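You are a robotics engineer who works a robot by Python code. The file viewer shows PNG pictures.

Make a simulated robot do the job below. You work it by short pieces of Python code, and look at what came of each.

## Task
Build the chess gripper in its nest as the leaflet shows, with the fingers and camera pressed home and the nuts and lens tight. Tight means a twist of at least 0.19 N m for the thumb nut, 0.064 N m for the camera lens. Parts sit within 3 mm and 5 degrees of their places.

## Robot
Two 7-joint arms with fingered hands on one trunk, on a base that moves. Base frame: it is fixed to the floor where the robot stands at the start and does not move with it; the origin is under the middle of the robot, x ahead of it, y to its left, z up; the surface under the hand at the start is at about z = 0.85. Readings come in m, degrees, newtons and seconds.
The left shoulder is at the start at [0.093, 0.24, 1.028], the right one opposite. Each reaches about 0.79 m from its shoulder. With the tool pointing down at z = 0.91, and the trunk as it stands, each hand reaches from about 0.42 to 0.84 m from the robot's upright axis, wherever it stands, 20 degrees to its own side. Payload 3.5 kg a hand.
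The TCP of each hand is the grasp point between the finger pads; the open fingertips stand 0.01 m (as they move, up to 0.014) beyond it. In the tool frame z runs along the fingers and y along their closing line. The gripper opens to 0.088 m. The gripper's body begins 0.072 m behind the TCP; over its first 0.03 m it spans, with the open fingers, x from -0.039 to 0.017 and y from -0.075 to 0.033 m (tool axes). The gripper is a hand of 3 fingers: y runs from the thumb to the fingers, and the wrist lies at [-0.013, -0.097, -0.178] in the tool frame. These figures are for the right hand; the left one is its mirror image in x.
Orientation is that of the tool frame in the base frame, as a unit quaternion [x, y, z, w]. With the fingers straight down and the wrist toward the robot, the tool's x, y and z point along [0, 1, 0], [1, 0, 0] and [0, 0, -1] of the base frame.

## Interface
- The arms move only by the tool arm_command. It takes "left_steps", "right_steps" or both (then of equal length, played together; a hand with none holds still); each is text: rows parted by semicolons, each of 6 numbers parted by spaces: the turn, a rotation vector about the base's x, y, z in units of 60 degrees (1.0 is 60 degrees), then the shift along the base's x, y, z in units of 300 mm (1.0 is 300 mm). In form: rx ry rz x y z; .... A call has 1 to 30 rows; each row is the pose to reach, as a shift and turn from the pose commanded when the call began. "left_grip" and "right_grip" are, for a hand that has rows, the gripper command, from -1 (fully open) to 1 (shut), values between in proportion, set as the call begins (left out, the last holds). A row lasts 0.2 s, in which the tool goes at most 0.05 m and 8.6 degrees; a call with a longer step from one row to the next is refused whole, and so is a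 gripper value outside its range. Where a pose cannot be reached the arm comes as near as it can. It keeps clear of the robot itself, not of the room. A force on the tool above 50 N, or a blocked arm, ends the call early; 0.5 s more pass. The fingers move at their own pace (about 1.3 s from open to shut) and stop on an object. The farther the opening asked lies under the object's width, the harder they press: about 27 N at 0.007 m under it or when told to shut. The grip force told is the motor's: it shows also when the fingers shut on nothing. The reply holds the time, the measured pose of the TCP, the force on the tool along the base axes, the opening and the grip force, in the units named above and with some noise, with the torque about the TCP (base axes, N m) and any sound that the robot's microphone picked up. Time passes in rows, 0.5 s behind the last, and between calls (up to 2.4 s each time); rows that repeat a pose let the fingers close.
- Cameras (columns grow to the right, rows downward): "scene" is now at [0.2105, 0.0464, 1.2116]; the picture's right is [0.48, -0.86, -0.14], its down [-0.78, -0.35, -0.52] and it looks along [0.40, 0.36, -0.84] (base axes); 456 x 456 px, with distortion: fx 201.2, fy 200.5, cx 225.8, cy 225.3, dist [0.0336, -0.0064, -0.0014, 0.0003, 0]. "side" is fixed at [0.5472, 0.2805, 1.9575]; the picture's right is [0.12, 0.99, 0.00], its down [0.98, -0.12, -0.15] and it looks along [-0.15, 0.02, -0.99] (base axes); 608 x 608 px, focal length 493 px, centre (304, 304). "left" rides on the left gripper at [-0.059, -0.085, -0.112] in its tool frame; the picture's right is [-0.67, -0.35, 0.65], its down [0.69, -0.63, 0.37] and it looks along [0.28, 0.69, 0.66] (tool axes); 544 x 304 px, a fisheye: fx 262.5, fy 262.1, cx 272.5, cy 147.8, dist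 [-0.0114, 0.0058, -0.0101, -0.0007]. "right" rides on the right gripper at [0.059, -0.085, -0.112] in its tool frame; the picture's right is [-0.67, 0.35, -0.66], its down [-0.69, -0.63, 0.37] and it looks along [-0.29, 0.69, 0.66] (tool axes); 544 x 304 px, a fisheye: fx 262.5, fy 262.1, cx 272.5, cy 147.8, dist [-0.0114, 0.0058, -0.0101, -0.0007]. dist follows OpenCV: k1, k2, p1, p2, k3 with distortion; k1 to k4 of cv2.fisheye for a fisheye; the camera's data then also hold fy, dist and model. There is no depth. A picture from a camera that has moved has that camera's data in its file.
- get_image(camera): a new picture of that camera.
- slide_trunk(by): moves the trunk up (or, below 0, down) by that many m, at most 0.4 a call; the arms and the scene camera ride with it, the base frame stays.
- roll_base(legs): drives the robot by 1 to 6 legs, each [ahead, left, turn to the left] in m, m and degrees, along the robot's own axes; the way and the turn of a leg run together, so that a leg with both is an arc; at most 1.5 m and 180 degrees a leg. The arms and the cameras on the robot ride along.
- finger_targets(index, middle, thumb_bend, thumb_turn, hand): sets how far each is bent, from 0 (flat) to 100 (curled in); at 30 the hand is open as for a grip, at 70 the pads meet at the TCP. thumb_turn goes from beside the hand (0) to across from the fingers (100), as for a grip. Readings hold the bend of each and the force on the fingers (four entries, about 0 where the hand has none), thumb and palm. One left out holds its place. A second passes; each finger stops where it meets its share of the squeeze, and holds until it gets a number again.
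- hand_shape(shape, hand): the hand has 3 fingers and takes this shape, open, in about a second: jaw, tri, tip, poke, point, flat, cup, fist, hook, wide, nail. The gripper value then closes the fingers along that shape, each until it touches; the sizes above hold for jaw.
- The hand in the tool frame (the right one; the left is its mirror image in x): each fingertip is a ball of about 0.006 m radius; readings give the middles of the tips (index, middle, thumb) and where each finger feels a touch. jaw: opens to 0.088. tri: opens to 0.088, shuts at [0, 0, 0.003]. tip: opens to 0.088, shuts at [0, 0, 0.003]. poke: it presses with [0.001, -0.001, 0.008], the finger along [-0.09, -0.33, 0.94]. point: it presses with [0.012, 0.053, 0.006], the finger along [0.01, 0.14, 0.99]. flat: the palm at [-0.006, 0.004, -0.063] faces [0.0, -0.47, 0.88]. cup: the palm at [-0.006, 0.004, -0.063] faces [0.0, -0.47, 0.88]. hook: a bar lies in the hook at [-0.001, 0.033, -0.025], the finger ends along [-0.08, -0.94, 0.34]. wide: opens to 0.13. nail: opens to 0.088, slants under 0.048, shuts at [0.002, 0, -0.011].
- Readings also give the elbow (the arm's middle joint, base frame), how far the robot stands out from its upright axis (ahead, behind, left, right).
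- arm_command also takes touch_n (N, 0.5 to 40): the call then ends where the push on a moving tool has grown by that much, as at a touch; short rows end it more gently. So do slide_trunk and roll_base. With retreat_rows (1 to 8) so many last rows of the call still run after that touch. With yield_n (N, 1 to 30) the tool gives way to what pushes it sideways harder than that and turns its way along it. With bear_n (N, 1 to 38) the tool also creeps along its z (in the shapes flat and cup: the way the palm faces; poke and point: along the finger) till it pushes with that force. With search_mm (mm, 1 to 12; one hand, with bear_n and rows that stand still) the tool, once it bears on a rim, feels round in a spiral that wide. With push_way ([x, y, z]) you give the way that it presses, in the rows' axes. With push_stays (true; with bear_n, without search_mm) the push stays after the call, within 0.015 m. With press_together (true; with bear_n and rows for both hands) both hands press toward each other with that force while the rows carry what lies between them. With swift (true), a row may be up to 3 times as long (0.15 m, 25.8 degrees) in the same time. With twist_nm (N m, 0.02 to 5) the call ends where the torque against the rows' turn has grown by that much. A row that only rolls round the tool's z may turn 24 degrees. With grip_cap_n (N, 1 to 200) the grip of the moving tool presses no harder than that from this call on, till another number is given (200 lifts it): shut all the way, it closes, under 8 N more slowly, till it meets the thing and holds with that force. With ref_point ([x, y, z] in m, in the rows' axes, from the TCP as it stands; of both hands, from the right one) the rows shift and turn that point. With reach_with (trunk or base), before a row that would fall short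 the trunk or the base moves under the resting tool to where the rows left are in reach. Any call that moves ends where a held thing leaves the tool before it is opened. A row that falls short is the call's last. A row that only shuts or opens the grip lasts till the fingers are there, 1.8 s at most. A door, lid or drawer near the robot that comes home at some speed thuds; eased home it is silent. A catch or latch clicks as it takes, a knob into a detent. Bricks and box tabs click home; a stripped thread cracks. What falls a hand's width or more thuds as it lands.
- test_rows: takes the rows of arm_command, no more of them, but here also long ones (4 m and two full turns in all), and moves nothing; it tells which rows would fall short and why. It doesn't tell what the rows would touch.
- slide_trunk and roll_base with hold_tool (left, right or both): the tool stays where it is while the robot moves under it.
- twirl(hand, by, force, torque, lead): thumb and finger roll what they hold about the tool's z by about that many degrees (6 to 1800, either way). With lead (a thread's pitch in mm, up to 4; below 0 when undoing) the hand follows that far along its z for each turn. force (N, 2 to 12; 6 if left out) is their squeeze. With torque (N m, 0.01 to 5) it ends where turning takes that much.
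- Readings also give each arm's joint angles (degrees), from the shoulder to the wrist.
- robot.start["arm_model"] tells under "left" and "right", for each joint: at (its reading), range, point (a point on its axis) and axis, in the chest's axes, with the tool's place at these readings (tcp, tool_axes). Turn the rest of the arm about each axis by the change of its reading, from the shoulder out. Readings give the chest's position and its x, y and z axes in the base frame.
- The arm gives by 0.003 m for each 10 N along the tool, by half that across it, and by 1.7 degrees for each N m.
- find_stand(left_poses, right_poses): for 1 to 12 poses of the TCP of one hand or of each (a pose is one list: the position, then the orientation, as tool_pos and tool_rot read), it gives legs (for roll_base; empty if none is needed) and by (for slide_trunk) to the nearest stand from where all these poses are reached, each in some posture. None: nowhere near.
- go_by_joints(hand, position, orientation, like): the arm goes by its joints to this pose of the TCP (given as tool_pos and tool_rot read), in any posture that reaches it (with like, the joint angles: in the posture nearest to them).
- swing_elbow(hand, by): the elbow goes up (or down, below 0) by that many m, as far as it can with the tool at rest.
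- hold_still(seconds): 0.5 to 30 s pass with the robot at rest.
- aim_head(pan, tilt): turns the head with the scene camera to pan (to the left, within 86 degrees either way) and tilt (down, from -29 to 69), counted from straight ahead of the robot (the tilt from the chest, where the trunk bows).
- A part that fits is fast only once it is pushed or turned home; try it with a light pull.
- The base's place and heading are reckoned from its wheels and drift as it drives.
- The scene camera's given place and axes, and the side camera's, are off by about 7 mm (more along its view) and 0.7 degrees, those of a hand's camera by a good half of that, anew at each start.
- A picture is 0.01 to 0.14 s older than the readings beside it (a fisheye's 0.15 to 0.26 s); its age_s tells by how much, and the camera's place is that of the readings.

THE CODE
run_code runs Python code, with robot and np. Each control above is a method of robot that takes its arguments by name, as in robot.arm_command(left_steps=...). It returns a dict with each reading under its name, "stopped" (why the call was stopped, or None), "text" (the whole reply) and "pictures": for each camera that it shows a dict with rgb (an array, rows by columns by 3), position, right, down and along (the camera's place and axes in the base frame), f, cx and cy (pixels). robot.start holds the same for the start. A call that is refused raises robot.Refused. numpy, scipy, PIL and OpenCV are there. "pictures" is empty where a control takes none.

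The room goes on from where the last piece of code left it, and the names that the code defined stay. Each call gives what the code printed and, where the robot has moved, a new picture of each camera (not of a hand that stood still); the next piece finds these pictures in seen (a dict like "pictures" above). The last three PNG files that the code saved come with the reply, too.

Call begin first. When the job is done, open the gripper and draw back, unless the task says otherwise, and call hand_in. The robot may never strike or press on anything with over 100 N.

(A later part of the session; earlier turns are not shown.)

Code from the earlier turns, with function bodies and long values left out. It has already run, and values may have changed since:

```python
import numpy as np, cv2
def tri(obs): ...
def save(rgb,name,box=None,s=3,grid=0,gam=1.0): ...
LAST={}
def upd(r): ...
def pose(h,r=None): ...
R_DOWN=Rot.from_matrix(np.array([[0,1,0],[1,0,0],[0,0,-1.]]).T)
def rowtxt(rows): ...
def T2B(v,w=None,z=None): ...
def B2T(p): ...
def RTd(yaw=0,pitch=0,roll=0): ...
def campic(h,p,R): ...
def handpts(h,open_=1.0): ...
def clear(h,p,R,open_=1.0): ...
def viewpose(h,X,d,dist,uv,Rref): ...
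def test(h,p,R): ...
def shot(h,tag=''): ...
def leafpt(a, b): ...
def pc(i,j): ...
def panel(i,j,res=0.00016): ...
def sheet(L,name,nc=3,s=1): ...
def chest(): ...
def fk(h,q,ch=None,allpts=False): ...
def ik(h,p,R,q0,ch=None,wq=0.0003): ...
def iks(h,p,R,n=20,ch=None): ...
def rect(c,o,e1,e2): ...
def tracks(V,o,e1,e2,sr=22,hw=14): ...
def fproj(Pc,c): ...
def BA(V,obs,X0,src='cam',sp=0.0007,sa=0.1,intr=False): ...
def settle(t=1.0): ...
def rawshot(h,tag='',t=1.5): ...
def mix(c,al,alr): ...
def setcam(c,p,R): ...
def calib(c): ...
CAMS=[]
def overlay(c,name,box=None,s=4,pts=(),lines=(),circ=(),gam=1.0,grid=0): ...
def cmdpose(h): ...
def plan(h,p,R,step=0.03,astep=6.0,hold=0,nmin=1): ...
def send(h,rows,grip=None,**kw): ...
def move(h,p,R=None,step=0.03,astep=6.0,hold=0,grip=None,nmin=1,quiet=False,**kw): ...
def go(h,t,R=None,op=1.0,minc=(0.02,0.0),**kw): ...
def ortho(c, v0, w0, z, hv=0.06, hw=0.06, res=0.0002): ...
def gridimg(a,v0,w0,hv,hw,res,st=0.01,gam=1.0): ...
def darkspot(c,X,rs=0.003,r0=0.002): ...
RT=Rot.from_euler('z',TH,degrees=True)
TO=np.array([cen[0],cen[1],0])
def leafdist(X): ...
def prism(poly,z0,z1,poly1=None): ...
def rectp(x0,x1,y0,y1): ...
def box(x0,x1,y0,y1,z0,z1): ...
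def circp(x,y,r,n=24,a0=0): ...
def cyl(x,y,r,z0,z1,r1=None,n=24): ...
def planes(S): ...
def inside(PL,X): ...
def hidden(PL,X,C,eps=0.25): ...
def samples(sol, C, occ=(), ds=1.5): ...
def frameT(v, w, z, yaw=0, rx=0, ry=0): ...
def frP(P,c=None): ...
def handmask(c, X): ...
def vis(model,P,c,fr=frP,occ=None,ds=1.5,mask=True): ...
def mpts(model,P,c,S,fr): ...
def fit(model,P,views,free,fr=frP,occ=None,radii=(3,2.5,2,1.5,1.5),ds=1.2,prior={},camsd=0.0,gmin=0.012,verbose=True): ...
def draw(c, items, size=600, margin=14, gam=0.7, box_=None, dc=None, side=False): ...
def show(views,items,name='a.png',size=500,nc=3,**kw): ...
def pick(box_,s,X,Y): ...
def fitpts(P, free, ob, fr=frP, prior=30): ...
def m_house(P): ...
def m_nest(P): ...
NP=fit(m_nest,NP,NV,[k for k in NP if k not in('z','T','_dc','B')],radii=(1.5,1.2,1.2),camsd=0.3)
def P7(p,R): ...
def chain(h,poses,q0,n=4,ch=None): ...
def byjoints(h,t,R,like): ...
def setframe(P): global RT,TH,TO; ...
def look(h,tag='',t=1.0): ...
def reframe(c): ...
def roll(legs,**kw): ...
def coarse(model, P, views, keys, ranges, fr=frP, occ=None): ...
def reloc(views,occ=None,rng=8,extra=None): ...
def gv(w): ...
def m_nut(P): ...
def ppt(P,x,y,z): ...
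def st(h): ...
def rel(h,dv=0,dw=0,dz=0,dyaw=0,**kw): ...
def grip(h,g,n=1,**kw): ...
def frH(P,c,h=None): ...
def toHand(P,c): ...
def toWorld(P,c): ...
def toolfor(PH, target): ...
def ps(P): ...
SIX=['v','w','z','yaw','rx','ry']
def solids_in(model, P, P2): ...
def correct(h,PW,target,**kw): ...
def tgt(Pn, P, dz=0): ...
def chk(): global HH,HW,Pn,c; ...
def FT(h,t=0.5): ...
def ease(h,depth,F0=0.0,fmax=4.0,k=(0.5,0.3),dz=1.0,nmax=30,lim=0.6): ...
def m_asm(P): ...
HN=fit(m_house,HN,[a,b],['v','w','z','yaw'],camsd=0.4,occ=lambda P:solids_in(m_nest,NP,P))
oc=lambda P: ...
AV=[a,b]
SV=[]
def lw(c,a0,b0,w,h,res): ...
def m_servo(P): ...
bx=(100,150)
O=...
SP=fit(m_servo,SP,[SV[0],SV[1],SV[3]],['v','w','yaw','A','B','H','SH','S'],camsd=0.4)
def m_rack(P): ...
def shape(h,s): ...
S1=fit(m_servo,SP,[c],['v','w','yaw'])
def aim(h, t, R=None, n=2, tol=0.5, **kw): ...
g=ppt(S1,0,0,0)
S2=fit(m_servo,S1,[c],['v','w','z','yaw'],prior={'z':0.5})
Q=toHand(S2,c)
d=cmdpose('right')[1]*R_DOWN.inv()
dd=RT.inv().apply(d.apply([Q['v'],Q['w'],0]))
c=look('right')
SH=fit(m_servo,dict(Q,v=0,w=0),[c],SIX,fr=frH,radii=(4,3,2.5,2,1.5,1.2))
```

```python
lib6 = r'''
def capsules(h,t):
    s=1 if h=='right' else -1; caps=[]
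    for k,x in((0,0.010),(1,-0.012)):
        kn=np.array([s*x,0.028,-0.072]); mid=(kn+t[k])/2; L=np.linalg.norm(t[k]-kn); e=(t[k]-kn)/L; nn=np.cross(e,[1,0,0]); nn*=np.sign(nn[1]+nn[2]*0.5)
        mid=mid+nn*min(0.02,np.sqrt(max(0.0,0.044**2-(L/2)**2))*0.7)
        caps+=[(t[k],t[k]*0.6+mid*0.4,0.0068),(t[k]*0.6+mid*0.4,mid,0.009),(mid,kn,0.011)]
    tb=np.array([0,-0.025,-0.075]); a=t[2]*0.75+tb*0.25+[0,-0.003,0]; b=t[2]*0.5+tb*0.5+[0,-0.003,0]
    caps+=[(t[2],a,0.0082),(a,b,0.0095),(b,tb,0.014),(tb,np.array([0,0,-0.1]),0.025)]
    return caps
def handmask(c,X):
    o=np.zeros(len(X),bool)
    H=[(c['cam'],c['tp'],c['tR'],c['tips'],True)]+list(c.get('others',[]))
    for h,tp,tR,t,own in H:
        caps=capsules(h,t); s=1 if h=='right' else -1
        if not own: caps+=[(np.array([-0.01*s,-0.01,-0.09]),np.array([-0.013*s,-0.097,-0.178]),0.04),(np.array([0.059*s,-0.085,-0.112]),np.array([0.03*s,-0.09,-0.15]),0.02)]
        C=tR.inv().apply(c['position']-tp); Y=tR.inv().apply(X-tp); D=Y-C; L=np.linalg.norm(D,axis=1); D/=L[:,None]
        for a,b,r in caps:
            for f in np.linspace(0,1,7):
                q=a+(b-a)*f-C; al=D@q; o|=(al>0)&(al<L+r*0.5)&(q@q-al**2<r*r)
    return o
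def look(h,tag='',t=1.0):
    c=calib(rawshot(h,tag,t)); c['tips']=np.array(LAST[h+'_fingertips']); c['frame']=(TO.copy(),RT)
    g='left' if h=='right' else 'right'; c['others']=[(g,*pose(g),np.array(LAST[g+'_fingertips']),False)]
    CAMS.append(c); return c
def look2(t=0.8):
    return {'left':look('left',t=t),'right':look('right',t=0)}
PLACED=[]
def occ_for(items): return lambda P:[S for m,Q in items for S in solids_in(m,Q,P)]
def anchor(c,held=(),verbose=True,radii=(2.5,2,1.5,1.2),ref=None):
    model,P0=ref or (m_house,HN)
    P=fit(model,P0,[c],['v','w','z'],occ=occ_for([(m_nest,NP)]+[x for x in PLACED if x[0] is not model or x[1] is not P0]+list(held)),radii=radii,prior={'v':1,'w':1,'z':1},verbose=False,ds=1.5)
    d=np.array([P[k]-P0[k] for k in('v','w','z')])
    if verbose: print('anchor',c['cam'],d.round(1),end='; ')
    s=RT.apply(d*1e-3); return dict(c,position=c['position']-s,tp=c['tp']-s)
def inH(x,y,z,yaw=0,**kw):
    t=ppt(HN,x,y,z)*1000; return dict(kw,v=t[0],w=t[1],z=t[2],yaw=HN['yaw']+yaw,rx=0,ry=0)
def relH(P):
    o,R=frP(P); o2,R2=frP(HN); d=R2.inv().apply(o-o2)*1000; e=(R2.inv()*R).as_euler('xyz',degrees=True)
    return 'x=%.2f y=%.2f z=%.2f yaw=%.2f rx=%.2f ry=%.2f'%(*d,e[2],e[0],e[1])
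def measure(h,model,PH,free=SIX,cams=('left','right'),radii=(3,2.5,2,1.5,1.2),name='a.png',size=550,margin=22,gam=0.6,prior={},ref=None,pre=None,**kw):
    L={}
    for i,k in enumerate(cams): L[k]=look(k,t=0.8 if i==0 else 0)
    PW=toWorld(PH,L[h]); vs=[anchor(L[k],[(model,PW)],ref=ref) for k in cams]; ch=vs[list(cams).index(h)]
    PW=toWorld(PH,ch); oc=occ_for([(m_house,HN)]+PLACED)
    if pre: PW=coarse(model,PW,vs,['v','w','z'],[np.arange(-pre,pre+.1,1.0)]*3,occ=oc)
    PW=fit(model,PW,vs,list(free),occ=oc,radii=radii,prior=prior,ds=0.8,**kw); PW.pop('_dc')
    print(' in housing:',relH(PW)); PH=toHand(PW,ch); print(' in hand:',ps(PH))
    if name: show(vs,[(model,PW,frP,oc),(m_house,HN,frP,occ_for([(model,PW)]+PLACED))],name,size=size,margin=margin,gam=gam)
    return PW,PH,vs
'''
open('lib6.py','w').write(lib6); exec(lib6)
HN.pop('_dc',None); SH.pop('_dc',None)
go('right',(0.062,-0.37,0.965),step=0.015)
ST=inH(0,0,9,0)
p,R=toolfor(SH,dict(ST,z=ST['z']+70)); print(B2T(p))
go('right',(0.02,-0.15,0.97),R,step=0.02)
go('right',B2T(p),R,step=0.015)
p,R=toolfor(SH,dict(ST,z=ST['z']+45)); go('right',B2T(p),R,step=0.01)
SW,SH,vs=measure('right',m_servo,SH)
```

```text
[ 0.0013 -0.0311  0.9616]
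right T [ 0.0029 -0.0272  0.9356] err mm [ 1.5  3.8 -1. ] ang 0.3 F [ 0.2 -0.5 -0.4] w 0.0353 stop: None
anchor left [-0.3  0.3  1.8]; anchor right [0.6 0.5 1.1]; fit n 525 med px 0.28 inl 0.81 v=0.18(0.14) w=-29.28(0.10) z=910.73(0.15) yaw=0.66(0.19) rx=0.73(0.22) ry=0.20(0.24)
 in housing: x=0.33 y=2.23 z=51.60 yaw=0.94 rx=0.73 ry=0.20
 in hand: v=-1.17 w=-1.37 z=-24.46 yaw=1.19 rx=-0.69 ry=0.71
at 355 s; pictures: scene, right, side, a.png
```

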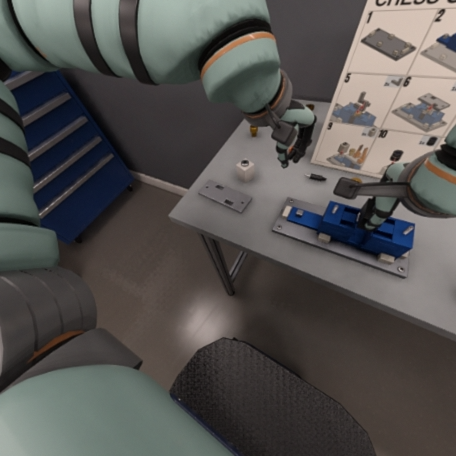

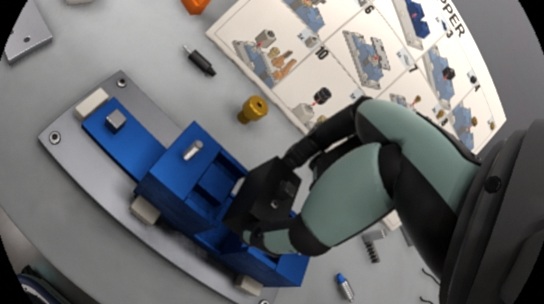

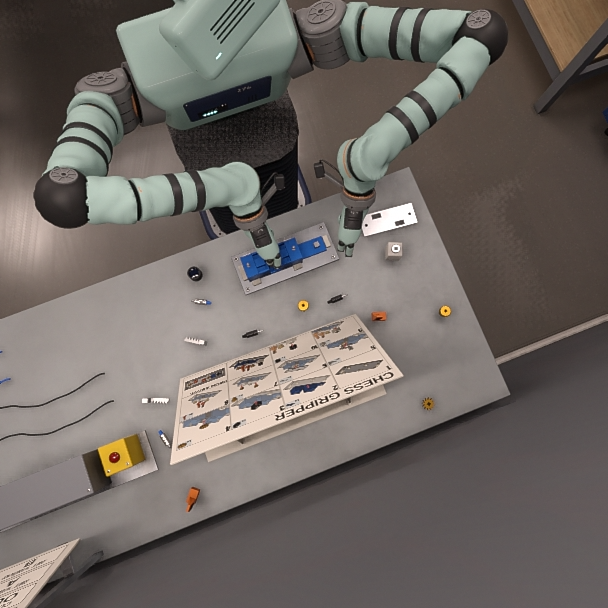

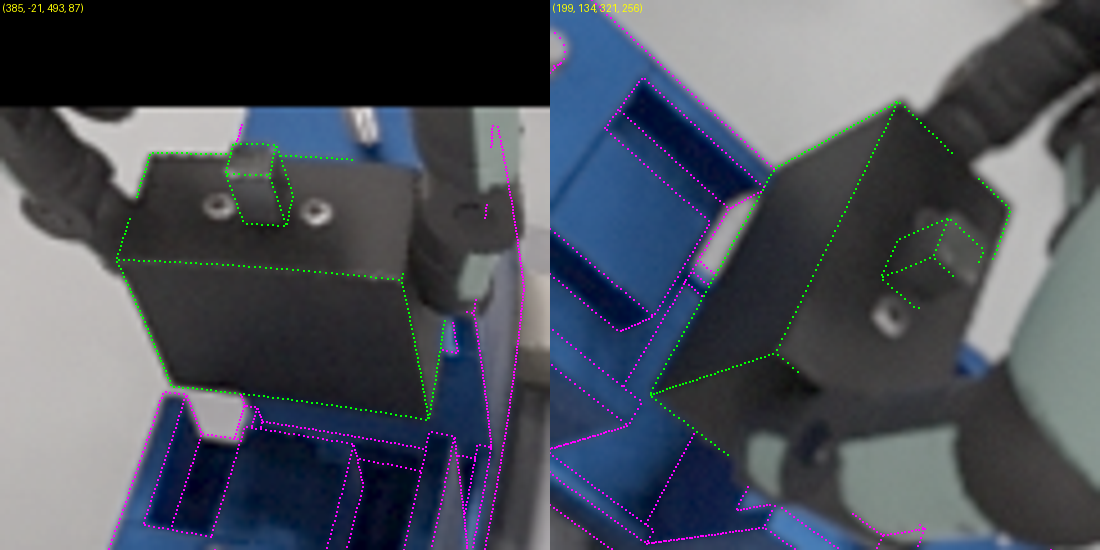

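```python
for i in range(3):
    correct('right',SW,inH(0,0,49.5,0)); SW,SH,vs=measure('right',m_servo,SH,name=None)
    d=np.array([SW[k]-inH(0,0,49.5)[k] for k in('v','w','yaw','rx','ry')])
    if np.abs(d[:2]).max()<0.35 and np.abs(d[2:]).max()<0.7: break
```

```text
anchor left [-0.3  0.3  1.8]; anchor right [0.3 0.2 0.7]; fit n 548 med px 0.26 inl 0.80 v=-0.35(0.14) w=-31.05(0.10) z=908.97(0.15) yaw=-1.96(0.18) rx=0.18(0.21) ry=-0.13(0.23)
 in housing: x=-0.20 y=0.47 z=49.84 yaw=-1.68 rx=0.18 ry=-0.13
 in hand: v=-1.15 w=-0.64 z=-24.65 yaw=-0.52 rx=-0.51 ry=0.62
anchor left [-0.3  0.4  1.8]; anchor right [ 1.2 -0.6  1.4]; fit n 534 med px 0.20 inl 0.81 v=0.17(0.13) w=-32.15(0.09) z=908.22(0.14) yaw=0.30(0.19) rx=-0.13(0.20) ry=0.04(0.22)
 in housing: x=0.33 y=-0.63 z=49.09 yaw=0.59 rx=-0.13 ry=0.04
 in hand: v=-1.02 w=-0.89 z=-24.68 yaw=0.20 rx=-0.49 ry=0.38
anchor left [-0.2  0.3  1.7]; anchor right [ 1.  -1.   0.9]; fit n 559 med px 0.22 inl 0.81 v=0.22(0.13) w=-30.98(0.09) z=909.47(0.14) yaw=-0.55(0.18) rx=0.19(0.20) ry=-0.16(0.22)
 in housing: x=0.38 y=0.53 z=50.34 yaw=-0.26 rx=0.19 ry=-0.16
 in hand: v=-0.96 w=-0.82 z=-24.65 yaw=-0.13 rx=-0.36 ry=0.62
at 359 s; pictures: scene, side
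```

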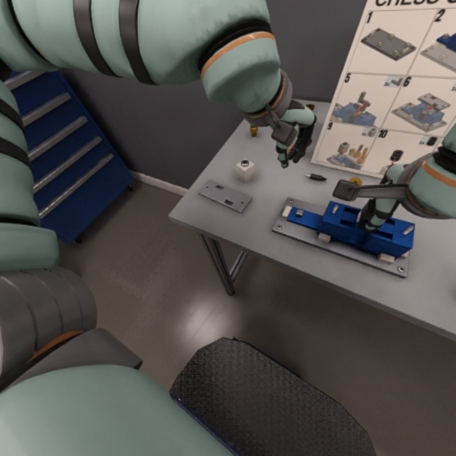

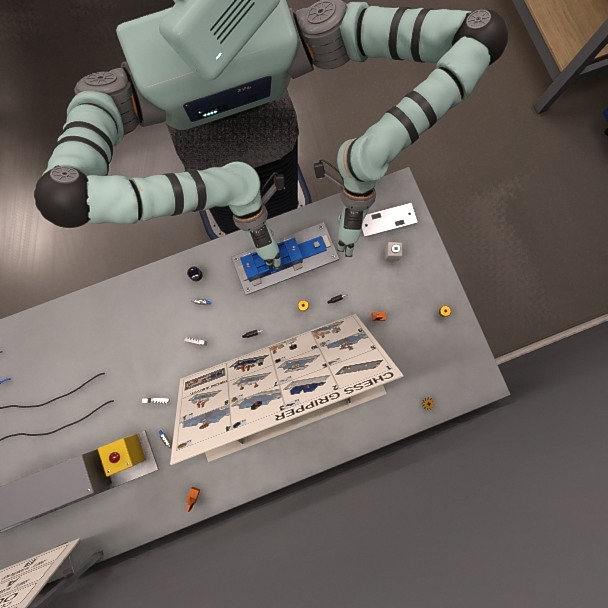

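```python
rel('right',dv=-0.2,dw=-0.25)
ease('right',14,F0=-0.8,fmax=2.0,dz=1.5,k=(0.3,0.3))
SW,SH,vs=measure('right',m_servo,SH)
```

```text
0 [  0.7 -31.3 933.4] F [-0.4  0.1 -1.2] M [-0.03  0.01  0.  ]
1 [ -0.  -31.7 931.8] F [ 0.2 -0.2 -0.9] M [0.   0.01 0.05]
2 [  1.1 -31.2 929.8] F [-0.1  0.1 -0.9] M [ 0.01 -0.01 -0.02]
3 [  0.8 -32.2 928.5] F [-0.  -0.1 -0.7] M [ 0.   -0.03  0.  ]
4 [  1.8 -31.5 926.6] F [-0.2 -0.1 -0.8] M [ 0.    0.02 -0.02]
5 [  1.5 -31.2 925.7] F [-0.   0.  -1.1] M [0.   0.01 0.01]
6 [  1.  -31.1 923.8] F [ 0.5  0.2 -1.1] M [ 0.01 -0.   -0.01]
7 [  1.6 -30.9 922.7] F [-0.1  0.3 -1. ] M [-0.   -0.01 -0.02]
8 [ -0.2 -31.7 921.3] F [-0.2 -0.6 -1.4] M [-0.01  0.   -0.02]
9 [  2.1 -31.4 920.3] F [-0.2 -0.  -1. ] M [-0.   -0.02  0.02]
10 [  2.1 -30.8 918.2] F [-0.1  0.3 -1.1] M [ 0.05  0.01 -0.01]
anchor left [-0.3  0.3  1.7]; anchor right [ 0.5 -0.3  1.5]; fit n 437 med px 0.24 inl 0.81 v=-0.74(0.17) w=-31.88(0.14) z=892.92(0.17) yaw=-0.89(0.21) rx=-0.79(0.25) ry=0.90(0.26)
 in housing: x=-0.58 y=-0.37 z=33.79 yaw=-0.60 rx=-0.79 ry=0.90
 in hand: v=-1.48 w=-0.96 z=-24.09 yaw=-0.47 rx=-1.37 ry=1.58
at 372 s; pictures: scene, right, side, a.png
```

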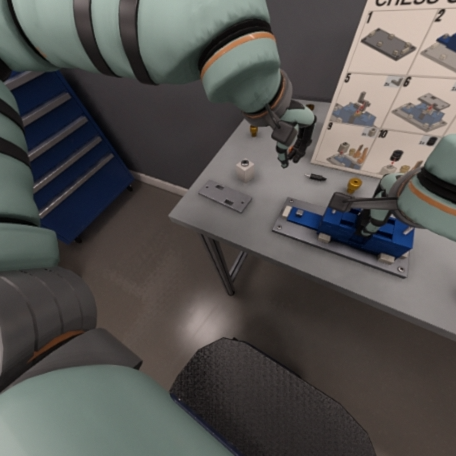

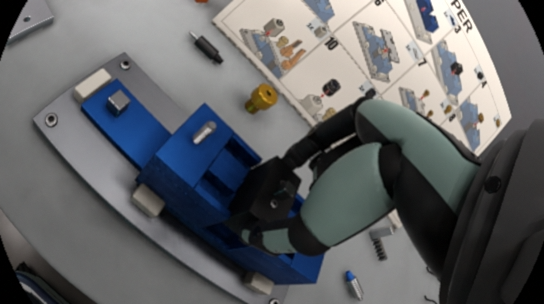

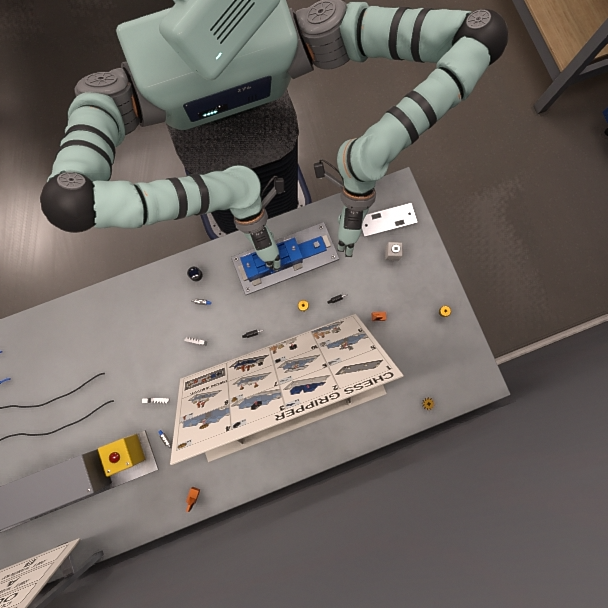

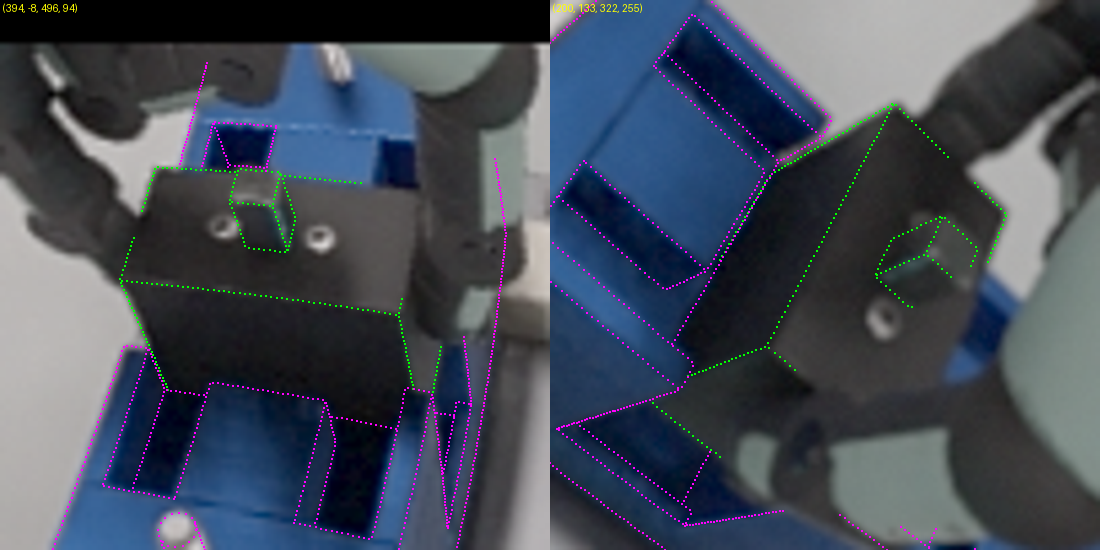

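```python
ease('right',17,F0=-0.9,fmax=2.0,dz=2.5,k=(0.3,0.3))
SW,SH,vs=measure('right',m_servo,SH,prior={'rx':0.5,'ry':0.5,'yaw':0.5})
```

```text
0 [  0.4 -32.4 915.1] F [-0.  -0.1 -1.2] M [-0.01  0.03 -0.01]
1 [  2.1 -30.8 912.2] F [ 0.1 -0.  -1.3] M [ 0.02  0.03 -0.03]
2 [  1.1 -32.  910.3] F [ 0.  -0.1 -1.1] M [ 0.   -0.03  0.01]
3 [  0.4 -31.5 908.1] F [-0.2  0.1 -0.8] M [ 0.01 -0.04 -0.03]
4 [  0.3 -31.5 905.5] F [ 0.1 -0.  -0.8] M [-0.03  0.01  0.01]
5 [ -0.  -30.4 902.8] F [-0.2  0.2 -1.1] M [ 0.05  0.01 -0.02]
6 [  1.  -31.6 899.8] F [-0.1  0.2 -1.2] M [ 0.04 -0.03  0.  ]
anchor left [-0.3  0.3  1.8]; anchor right [ 0.  -0.8  0.4]; fit n 358 med px 0.25 inl 0.82 v=-0.58(0.16) w=-32.11(0.25) z=875.06(0.22) yaw=-0.22(0.29) rx=-0.70(0.34) ry=0.66(0.26)
 in housing: x=-0.43 y=-0.60 z=15.93 yaw=0.07 rx=-0.70 ry=0.66
 in hand: v=-1.37 w=-1.82 z=-24.32 yaw=0.19 rx=-1.35 ry=1.37
at 381 s; pictures: scene, right, side, a.png
```

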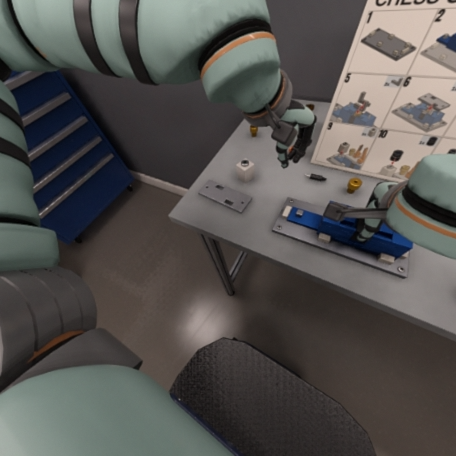

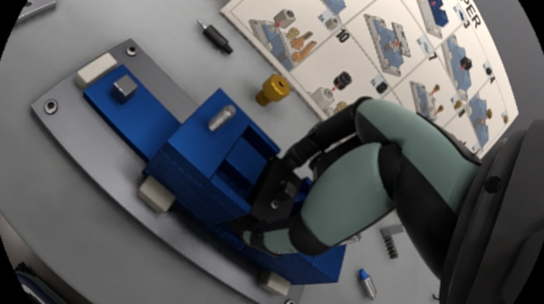

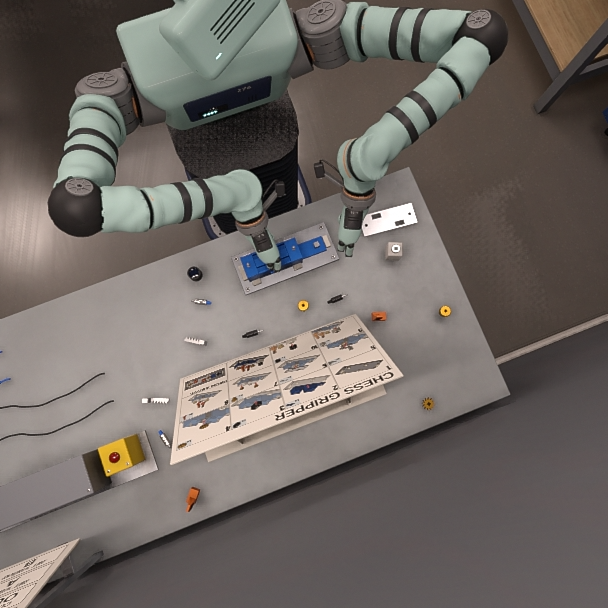

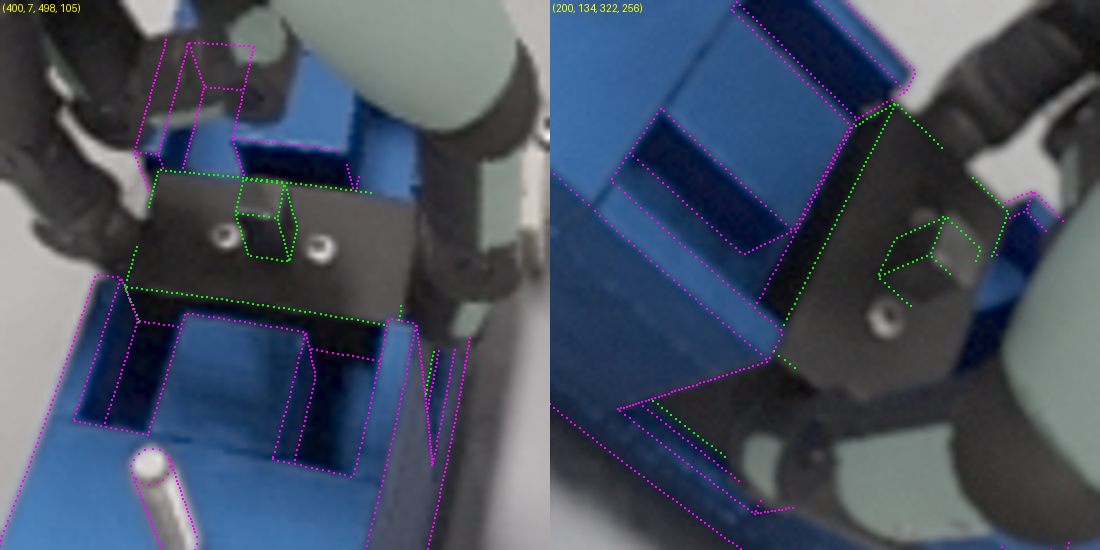

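```python
rel('right',dv=0.3,dw=0.2)
ease('right',10,F0=-0.9,fmax=2.5,dz=1.0,k=(0.3,0.3))
SW,SH,vs=measure('right',m_servo,SH,prior={'rx':0.5,'ry':0.5,'yaw':0.5})
```

```text
0 [  1.9 -31.1 898.8] F [-0.  -0.2 -1.1] M [-0.03  0.03  0.  ]
1 [  1.5 -31.8 898.6] F [-0.3 -0.2 -1.1] M [0. 0. 0.]
2 [  0.3 -31.2 897.7] F [ 0.4 -0.2 -1. ] M [-0.03 -0.    0.  ]
3 [  1.1 -31.5 896.3] F [-0.1 -0.1 -1.2] M [ 0.02 -0.    0.01]
4 [  1.5 -31.4 895.3] F [-0.7 -0.4 -0.4] M [-0.   -0.01  0.04]
5 [  1.2 -30.8 895. ] F [ 0.3  0.1 -0.7] M [0.02 0.   0.01]
6 [  0.8 -31.3 894.4] F [-0.1  0.3 -1.3] M [0.03 0.01 0.01]
7 [  0.8 -31.7 892.5] F [-0.2  0.4 -0.9] M [ 0.01  0.01 -0.04]
8 [  0.8 -31.1 890.6] F [1.  0.7 1.2] M [-0.    0.02  0.03]
9 [  1.  -31.  890.3] F [ 0.3 -0.3  3.4] M [ 0.    0.04 -0.03]
anchor left [-0.3  0.4  1.7]; anchor right [ 0.4 -0.7  0.1]; fit n 254 med px 0.36 inl 0.73 v=0.04(0.29) w=-31.67(0.30) z=866.73(0.28) yaw=-0.75(0.36) rx=-0.47(0.39) ry=0.40(0.34)
 in housing: x=0.20 y=-0.16 z=7.60 yaw=-0.47 rx=-0.47 ry=0.40
 in hand: v=-0.66 w=-1.47 z=-23.82 yaw=-0.36 rx=-1.11 ry=1.11
at 392 s; pictures: scene, right, side, a.png
```

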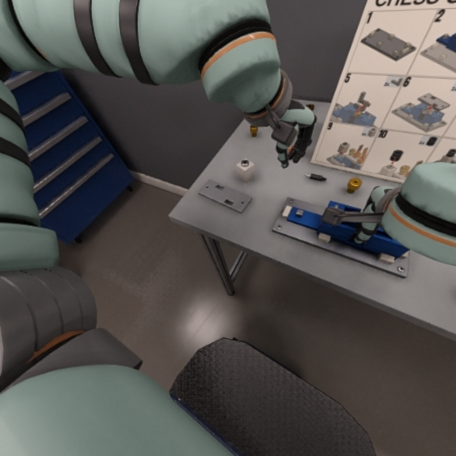

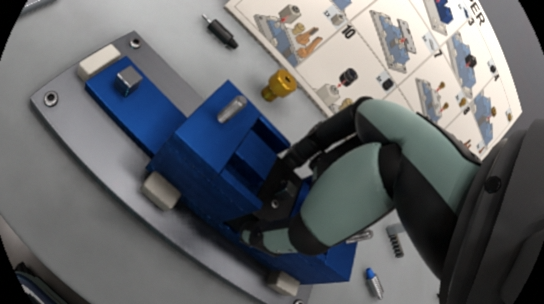

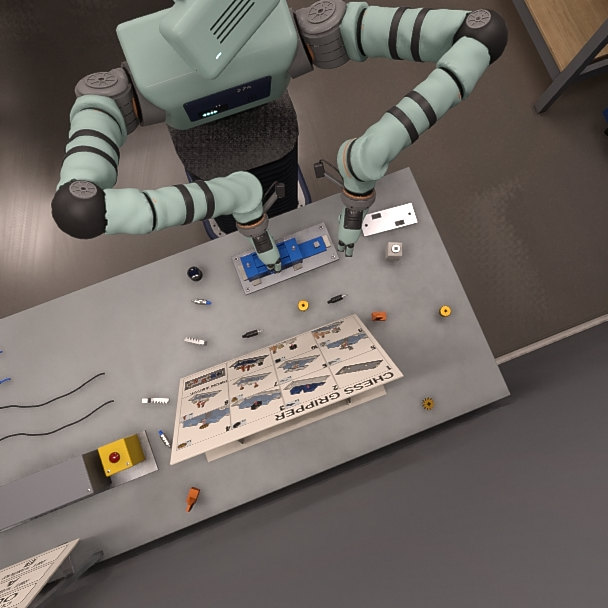

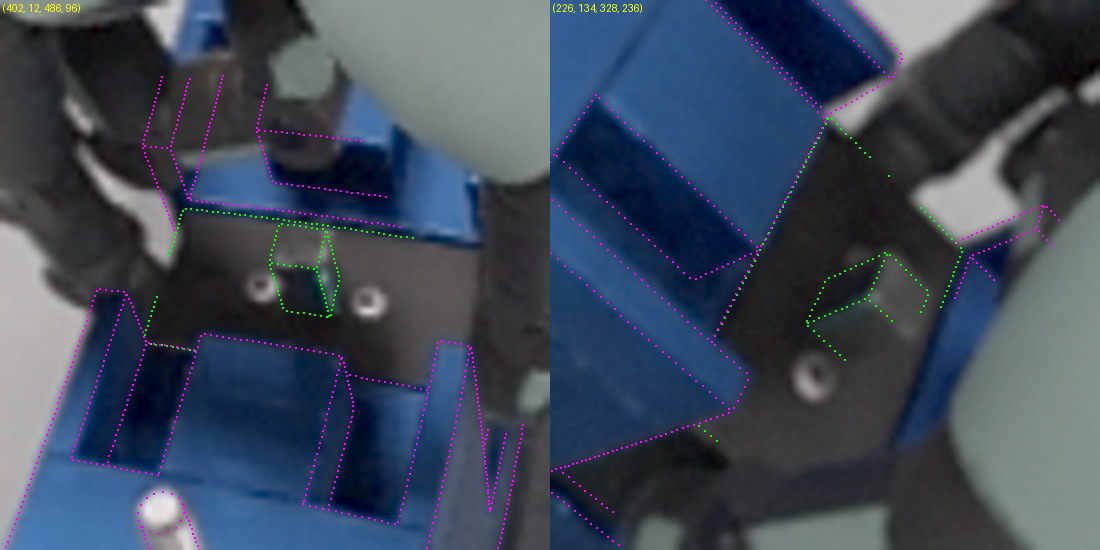

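```python
rel('right',dz=0.7); grip('right',gv(0.056))
rel('right',dz=55,step=0.006,touch_n=4,quiet=False)
AV2=[]
for t,y in [((0.05,-0.05,0.96),0),((0.07,-0.10,0.955),0),((0.04,-0.13,0.945),35)]:
    go('right',t,RTd(y)); AV2.append(look('right','asm'))
go('right',(0.05,-0.22,0.98),RTd(10))
for t,y in [((0.07,0.04,0.955),0),((0.05,-0.01,0.96),0),((0.04,0.07,0.945),-35)]:
    go('left',t,RTd(y),op=0.1); AV2.append(look('left','asm'))
go('left',(0.06,0.16,0.98),RTd(-10),op=0.1)
SN=dict(SP,**inH(0,0,8,0)); SN.pop('_dc',None)
keys=['v','w','z','yaw','W','L','H','G','C','IW','IG','S','SH','PW','PL','PH','CH','PY','PZ','WI','SR','PS']
H3=fit(m_house,HN,AV2+AV,keys,occ=occ_for([(m_nest,NP),(m_servo,SN)]),camsd=0.4,radii=(2,1.5,1.2,1.2))
show((AV2+AV),[(m_house,H3,frP,occ_for([(m_nest,NP),(m_servo,SN)]))],size=420,nc=4,margin=2)
```

```text
right T [  0.6 -31.9 889.9] F [0.2 0.2 0.1] M [ 0.02 -0.01  0.01] w 0.0585 gf 0.0 ff [0.1, 0.0, 0.1, 0.0, 0.1, 0.0] tips [[-0.3, 34.0, 3.5], [-7.3, -3.8, -40.5], [0.6, -35.0, 3.3]]
right T [ 0.0009 -0.0303  0.9456] err mm [-0.2  2.1 -0.7] ang 0.3 F [ 0.8  0.8 -0.5] w 0.0585 stop: None
fit n 9233 med px 0.21 inl 0.85 v=0.25(0.16) w=-31.87(0.14) z=858.27(0.40) yaw=-0.35(0.01) W=24.89(0.04) L=64.97(0.11) H=48.86(0.20) G=12.66(0.03) C=38.32(0.07) IW=9.37(0.03) IG=17.34(0.04) S=53.23(0.10) SH=66.04(0.24) PW=17.89(0.04) PL=126.72(0.21) PH=8.47(0.22) CH=38.99(0.21) PY=108.36(0.19) PZ=19.20(0.24) WI=20.65(0.04) SR=2.76(0.03) PS=5.67(0.04)
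 cam shifts [[0.4, -0.0, -0.4], [0.3, 0.7, -0.1], [-0.9, -0.1, -0.1], [-0.1, 0.2, -0.2], [0.1, -0.5, -0.6], [-0.2, -0.2, 0.1], [-0.1, -0.3, 0.7], [0.5, 0.3, 0.7]]
at 413 s; pictures: scene, right, left, side, a.png
```

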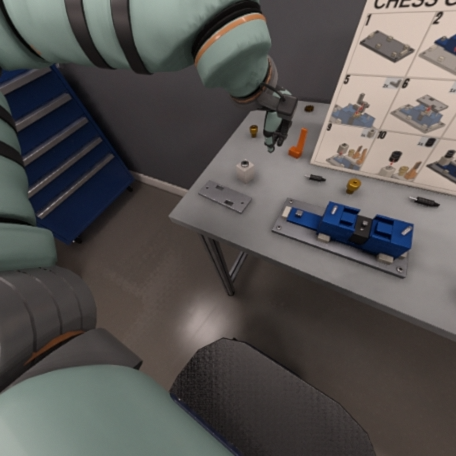

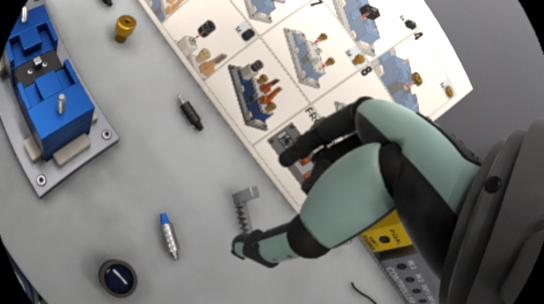

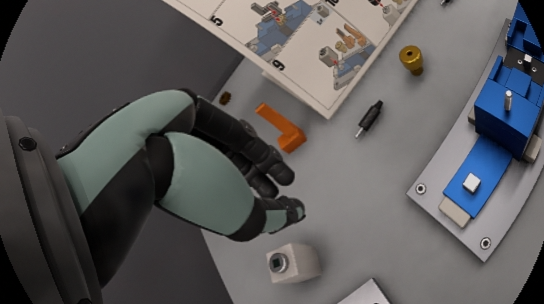

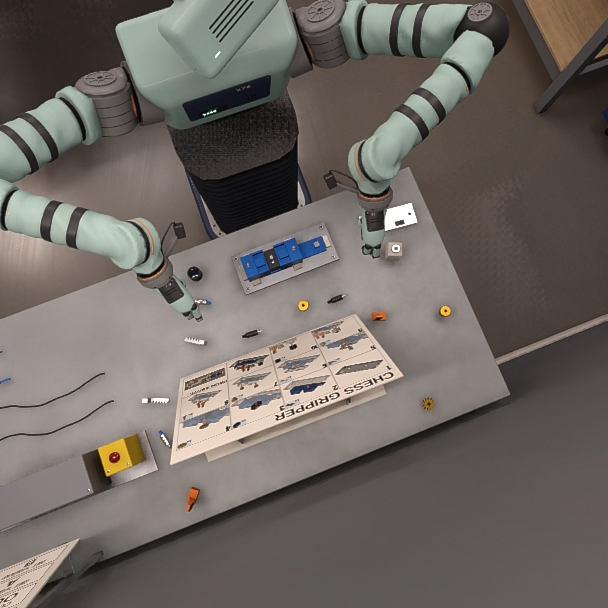

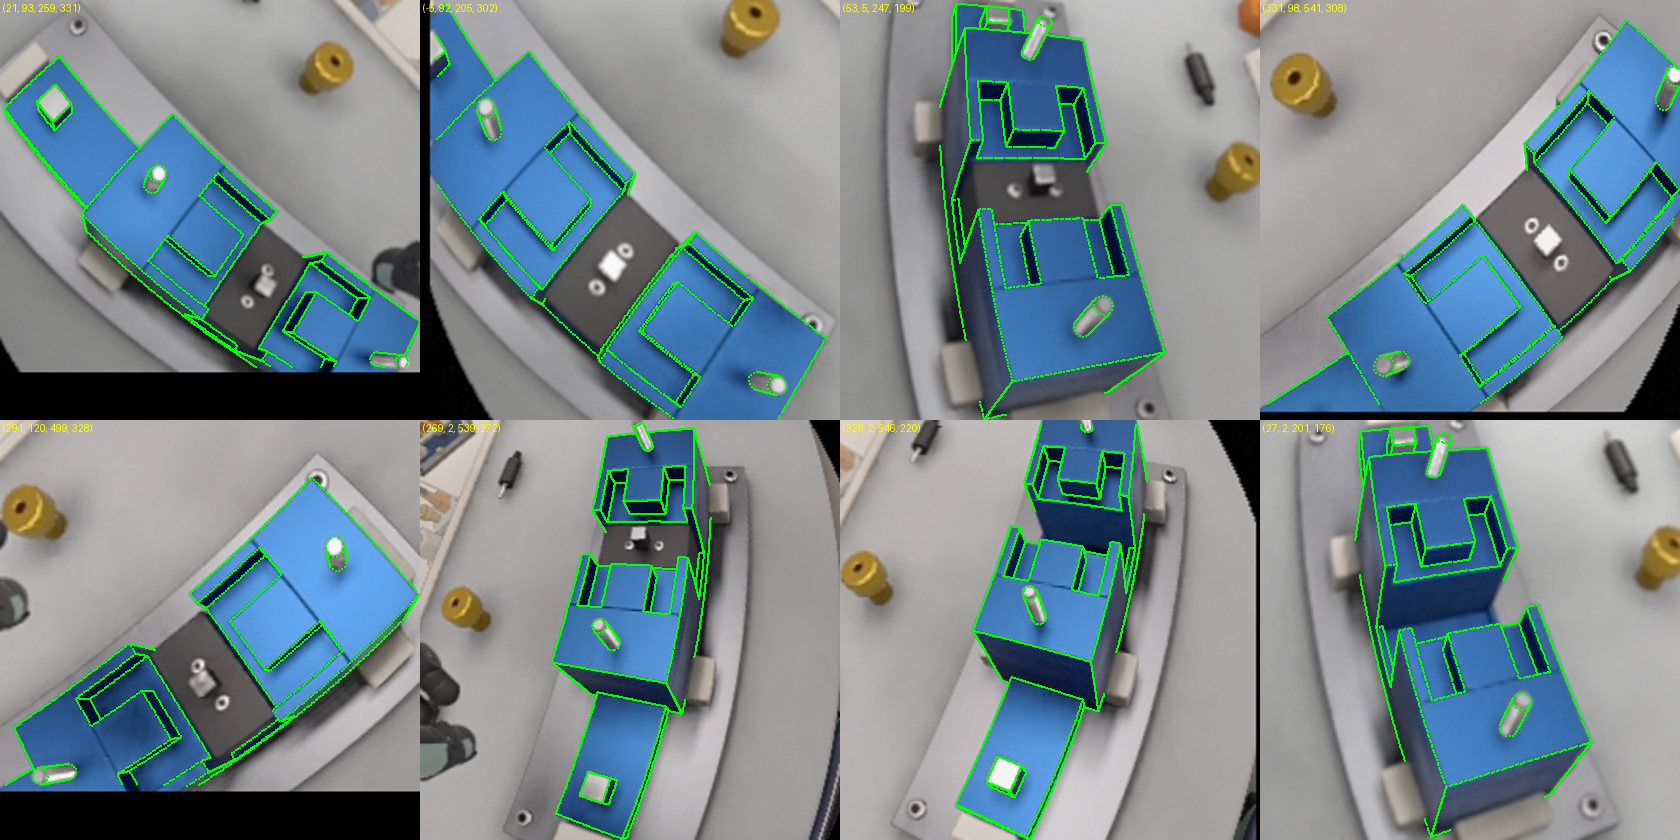

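```python
def shifted(views,P): return [dict(c,position=c['position']+d*1e-3,tp=c['tp']+d*1e-3) for c,d in zip(views,P['_dc'])]
AVs=shifted(AV2+AV,H3); HN={k:v for k,v in H3.items() if k!='_dc'}
SN=fit(m_servo,SN,AVs[:6],['v','w','z','yaw','S','SH'],occ=occ_for([(m_house,HN)]),radii=(2,1.5,1.2,1.0),ds=0.6); print(relH(SN))
def m_shaft(P): return [box(-P['S'],P['S'],-P['S'],P['S'],P['H'],P['SH'])]
S4=fit(m_shaft,SN,AVs[:6],['v','w','yaw','S','SH'],occ=occ_for([(m_house,HN)]),radii=(1.5,1.2,1.0),ds=0.4); print(relH(S4))
show(AVs[:6],[(m_shaft,S4)],size=280,nc=6,margin=8,side=True)
SN.pop('_dc'); PLACED[:]=[(m_servo,SN)]
# rack 1
c=SV[3]; bx=(120,160); c2=SV[0]; bx2=(120,90)
O=[(c,lambda P,s=s,t=t,z=z:(s*P['U'],t*P['V'],z*P['H']),pick(bx,8,X,Y)) for s,t,z,X,Y in[(1,-1,1,192,157),(-1,-1,1,276,92),(-1,1,1,360,205),(1,1,1,277,270),(1,-1,0,105,250),(1,1,0,190,360)]]
O+=[(c2,lambda P,s=s,t=t,z=z:(s*P['U'],t*P['V'],z*P['H']),pick(bx2,8,X-640,Y)) for s,t,z,X,Y in[(1,-1,1,912,98),(-1,-1,1,998,95),(-1,1,1,1022,188),(1,1,1,943,200),(1,-1,0,826,258),(1,1,0,852,340)]]
O+=[(c,lambda P:(-P['U'],P['L'],P['BH']),pick(bx,8,540,610)),(c,lambda P:(P['xr'],P['L'],P['BH']),pick(bx,8,500,650)),(c2,lambda P:(-P['U'],P['L'],P['BH']),pick(bx2,8,1040-640,625))]
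O+=[(c,lambda P,k=k:(P['xt'],P['y0']+k*P['p'],P['BH']),pick(bx,8,X,Y)) for k,(X,Y) in enumerate([(213,360),(255,420),(297,476),(343,534),(386,590),(430,648)])]
R1=dict(v=105,w=-235,z=850,yaw=150,U=4.5,V=6,H=32,xr=0,L=48,BH=9,n=6,y0=9,p=6.5,xt=5,t0=2.4,t1=0.8)
R1=fitpts(R1,['v','w','yaw','U','V','H','xr','L','y0','p','xt'],O)
RV=[SV[0],SV[1],SV[2],SV[3]]
R1=fit(m_rack,R1,RV,['v','w','yaw','U','V','H','xr','L','y0','p','xt','BH','t0','t1'],camsd=0.4,radii=(2,1.5,1.2,1.0),ds=0.7)
show(RV,[(m_rack,R1)],'b.png',size=400,nc=4,margin=5,side=True)
```

```text
fit n 1888 med px 0.26 inl 0.82 v=-0.00(0.03) w=-31.06(0.02) z=868.22(0.07) yaw=0.14(0.11) S=3.32(0.04) SH=37.37(0.19)
x=-0.26 y=0.80 z=9.94 yaw=0.49 rx=0.00 ry=0.00
fit n 849 med px 0.25 inl 0.79 v=-0.17(0.04) w=-31.56(0.03) yaw=2.02(0.74) S=3.19(0.02) SH=38.10(0.12)
x=-0.42 y=0.30 z=9.94 yaw=2.37 rx=0.00 ry=0.00
pts 1.9 v=116.2 w=-241.7 yaw=147.1 U=4.5 V=5.6 H=34.6 xr=0.5 L=44.0 y0=8.1 p=6.3 xt=5.2
fit n 2084 med px 0.21 inl 0.86 v=116.57(0.23) w=-241.44(0.22) yaw=146.65(0.13) U=4.78(0.05) V=5.64(0.06) H=34.33(0.22) xr=0.96(0.09) L=44.13(0.13) y0=8.30(0.10) p=6.26(0.02) xt=5.12(0.08) BH=9.29(0.17) t0=2.39(0.07) t1=0.75(0.06)
 cam shifts [[0.1, 0.0, 0.1], [0.2, 0.0, 0.2], [-0.3, -0.3, -0.1], [0.1, 0.3, -0.2]]
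at 413 s; pictures: a.png, b.png
```

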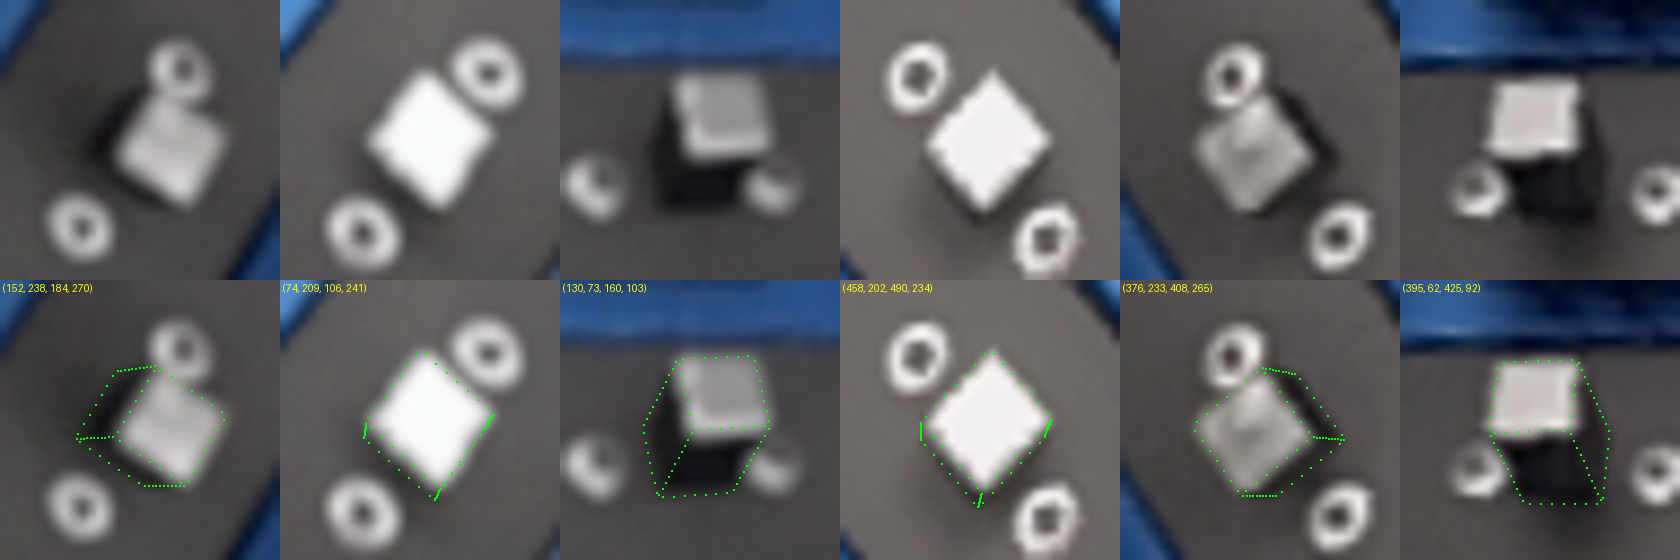

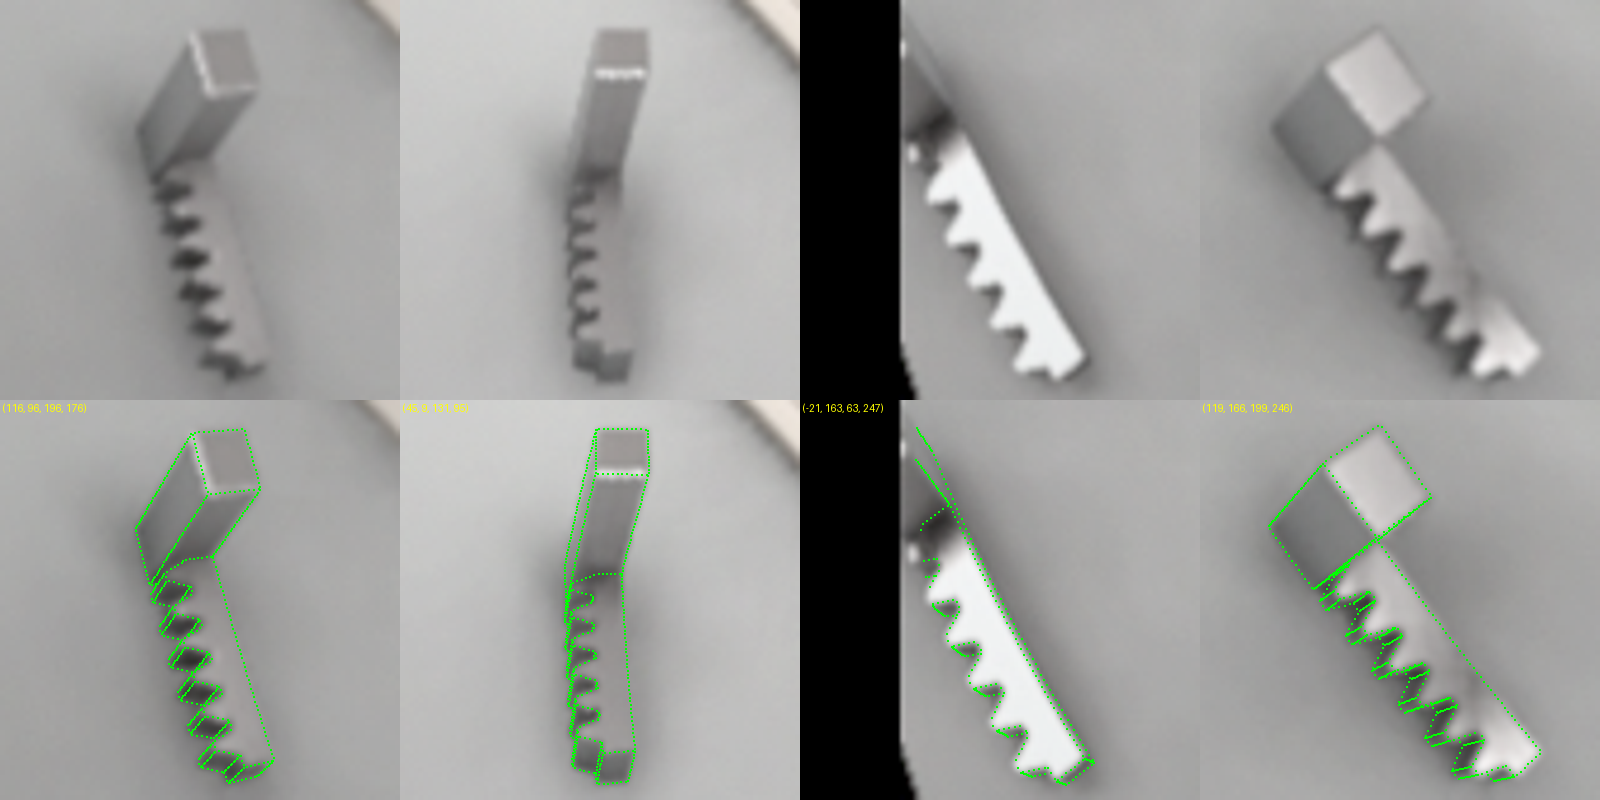

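```python
sc=robot.get_image(camera='scene')['pictures']['scene']; sd=robot.get_image(camera='side')['pictures']['side']
save(sd['rgb'],'a.png',(150,90,340,260),4.5,20,0.6)
print(robot.find_stand(left_poses=[P7(T2B(0.41,0.185,z),RTd(0)) for z in(0.86,0.95)])['text'])
print(robot.find_stand(right_poses=[P7(T2B(0.41,-0.365,z),RTd(0)) for z in(0.88,0.97)])['text'])
print(B2T(chest()[0]),LAST['stands out'])
```

```text
legs: [[0.225, 0.0, 0.0]]
by: 0.0
legs: [[0.225, -0.075, 0.0]]
by: 0.0
[-0.4174  0.004   1.0552] [0.571, 0.257, 0.513, 0.54]
at 413 s; pictures: scene, side, a.png
```

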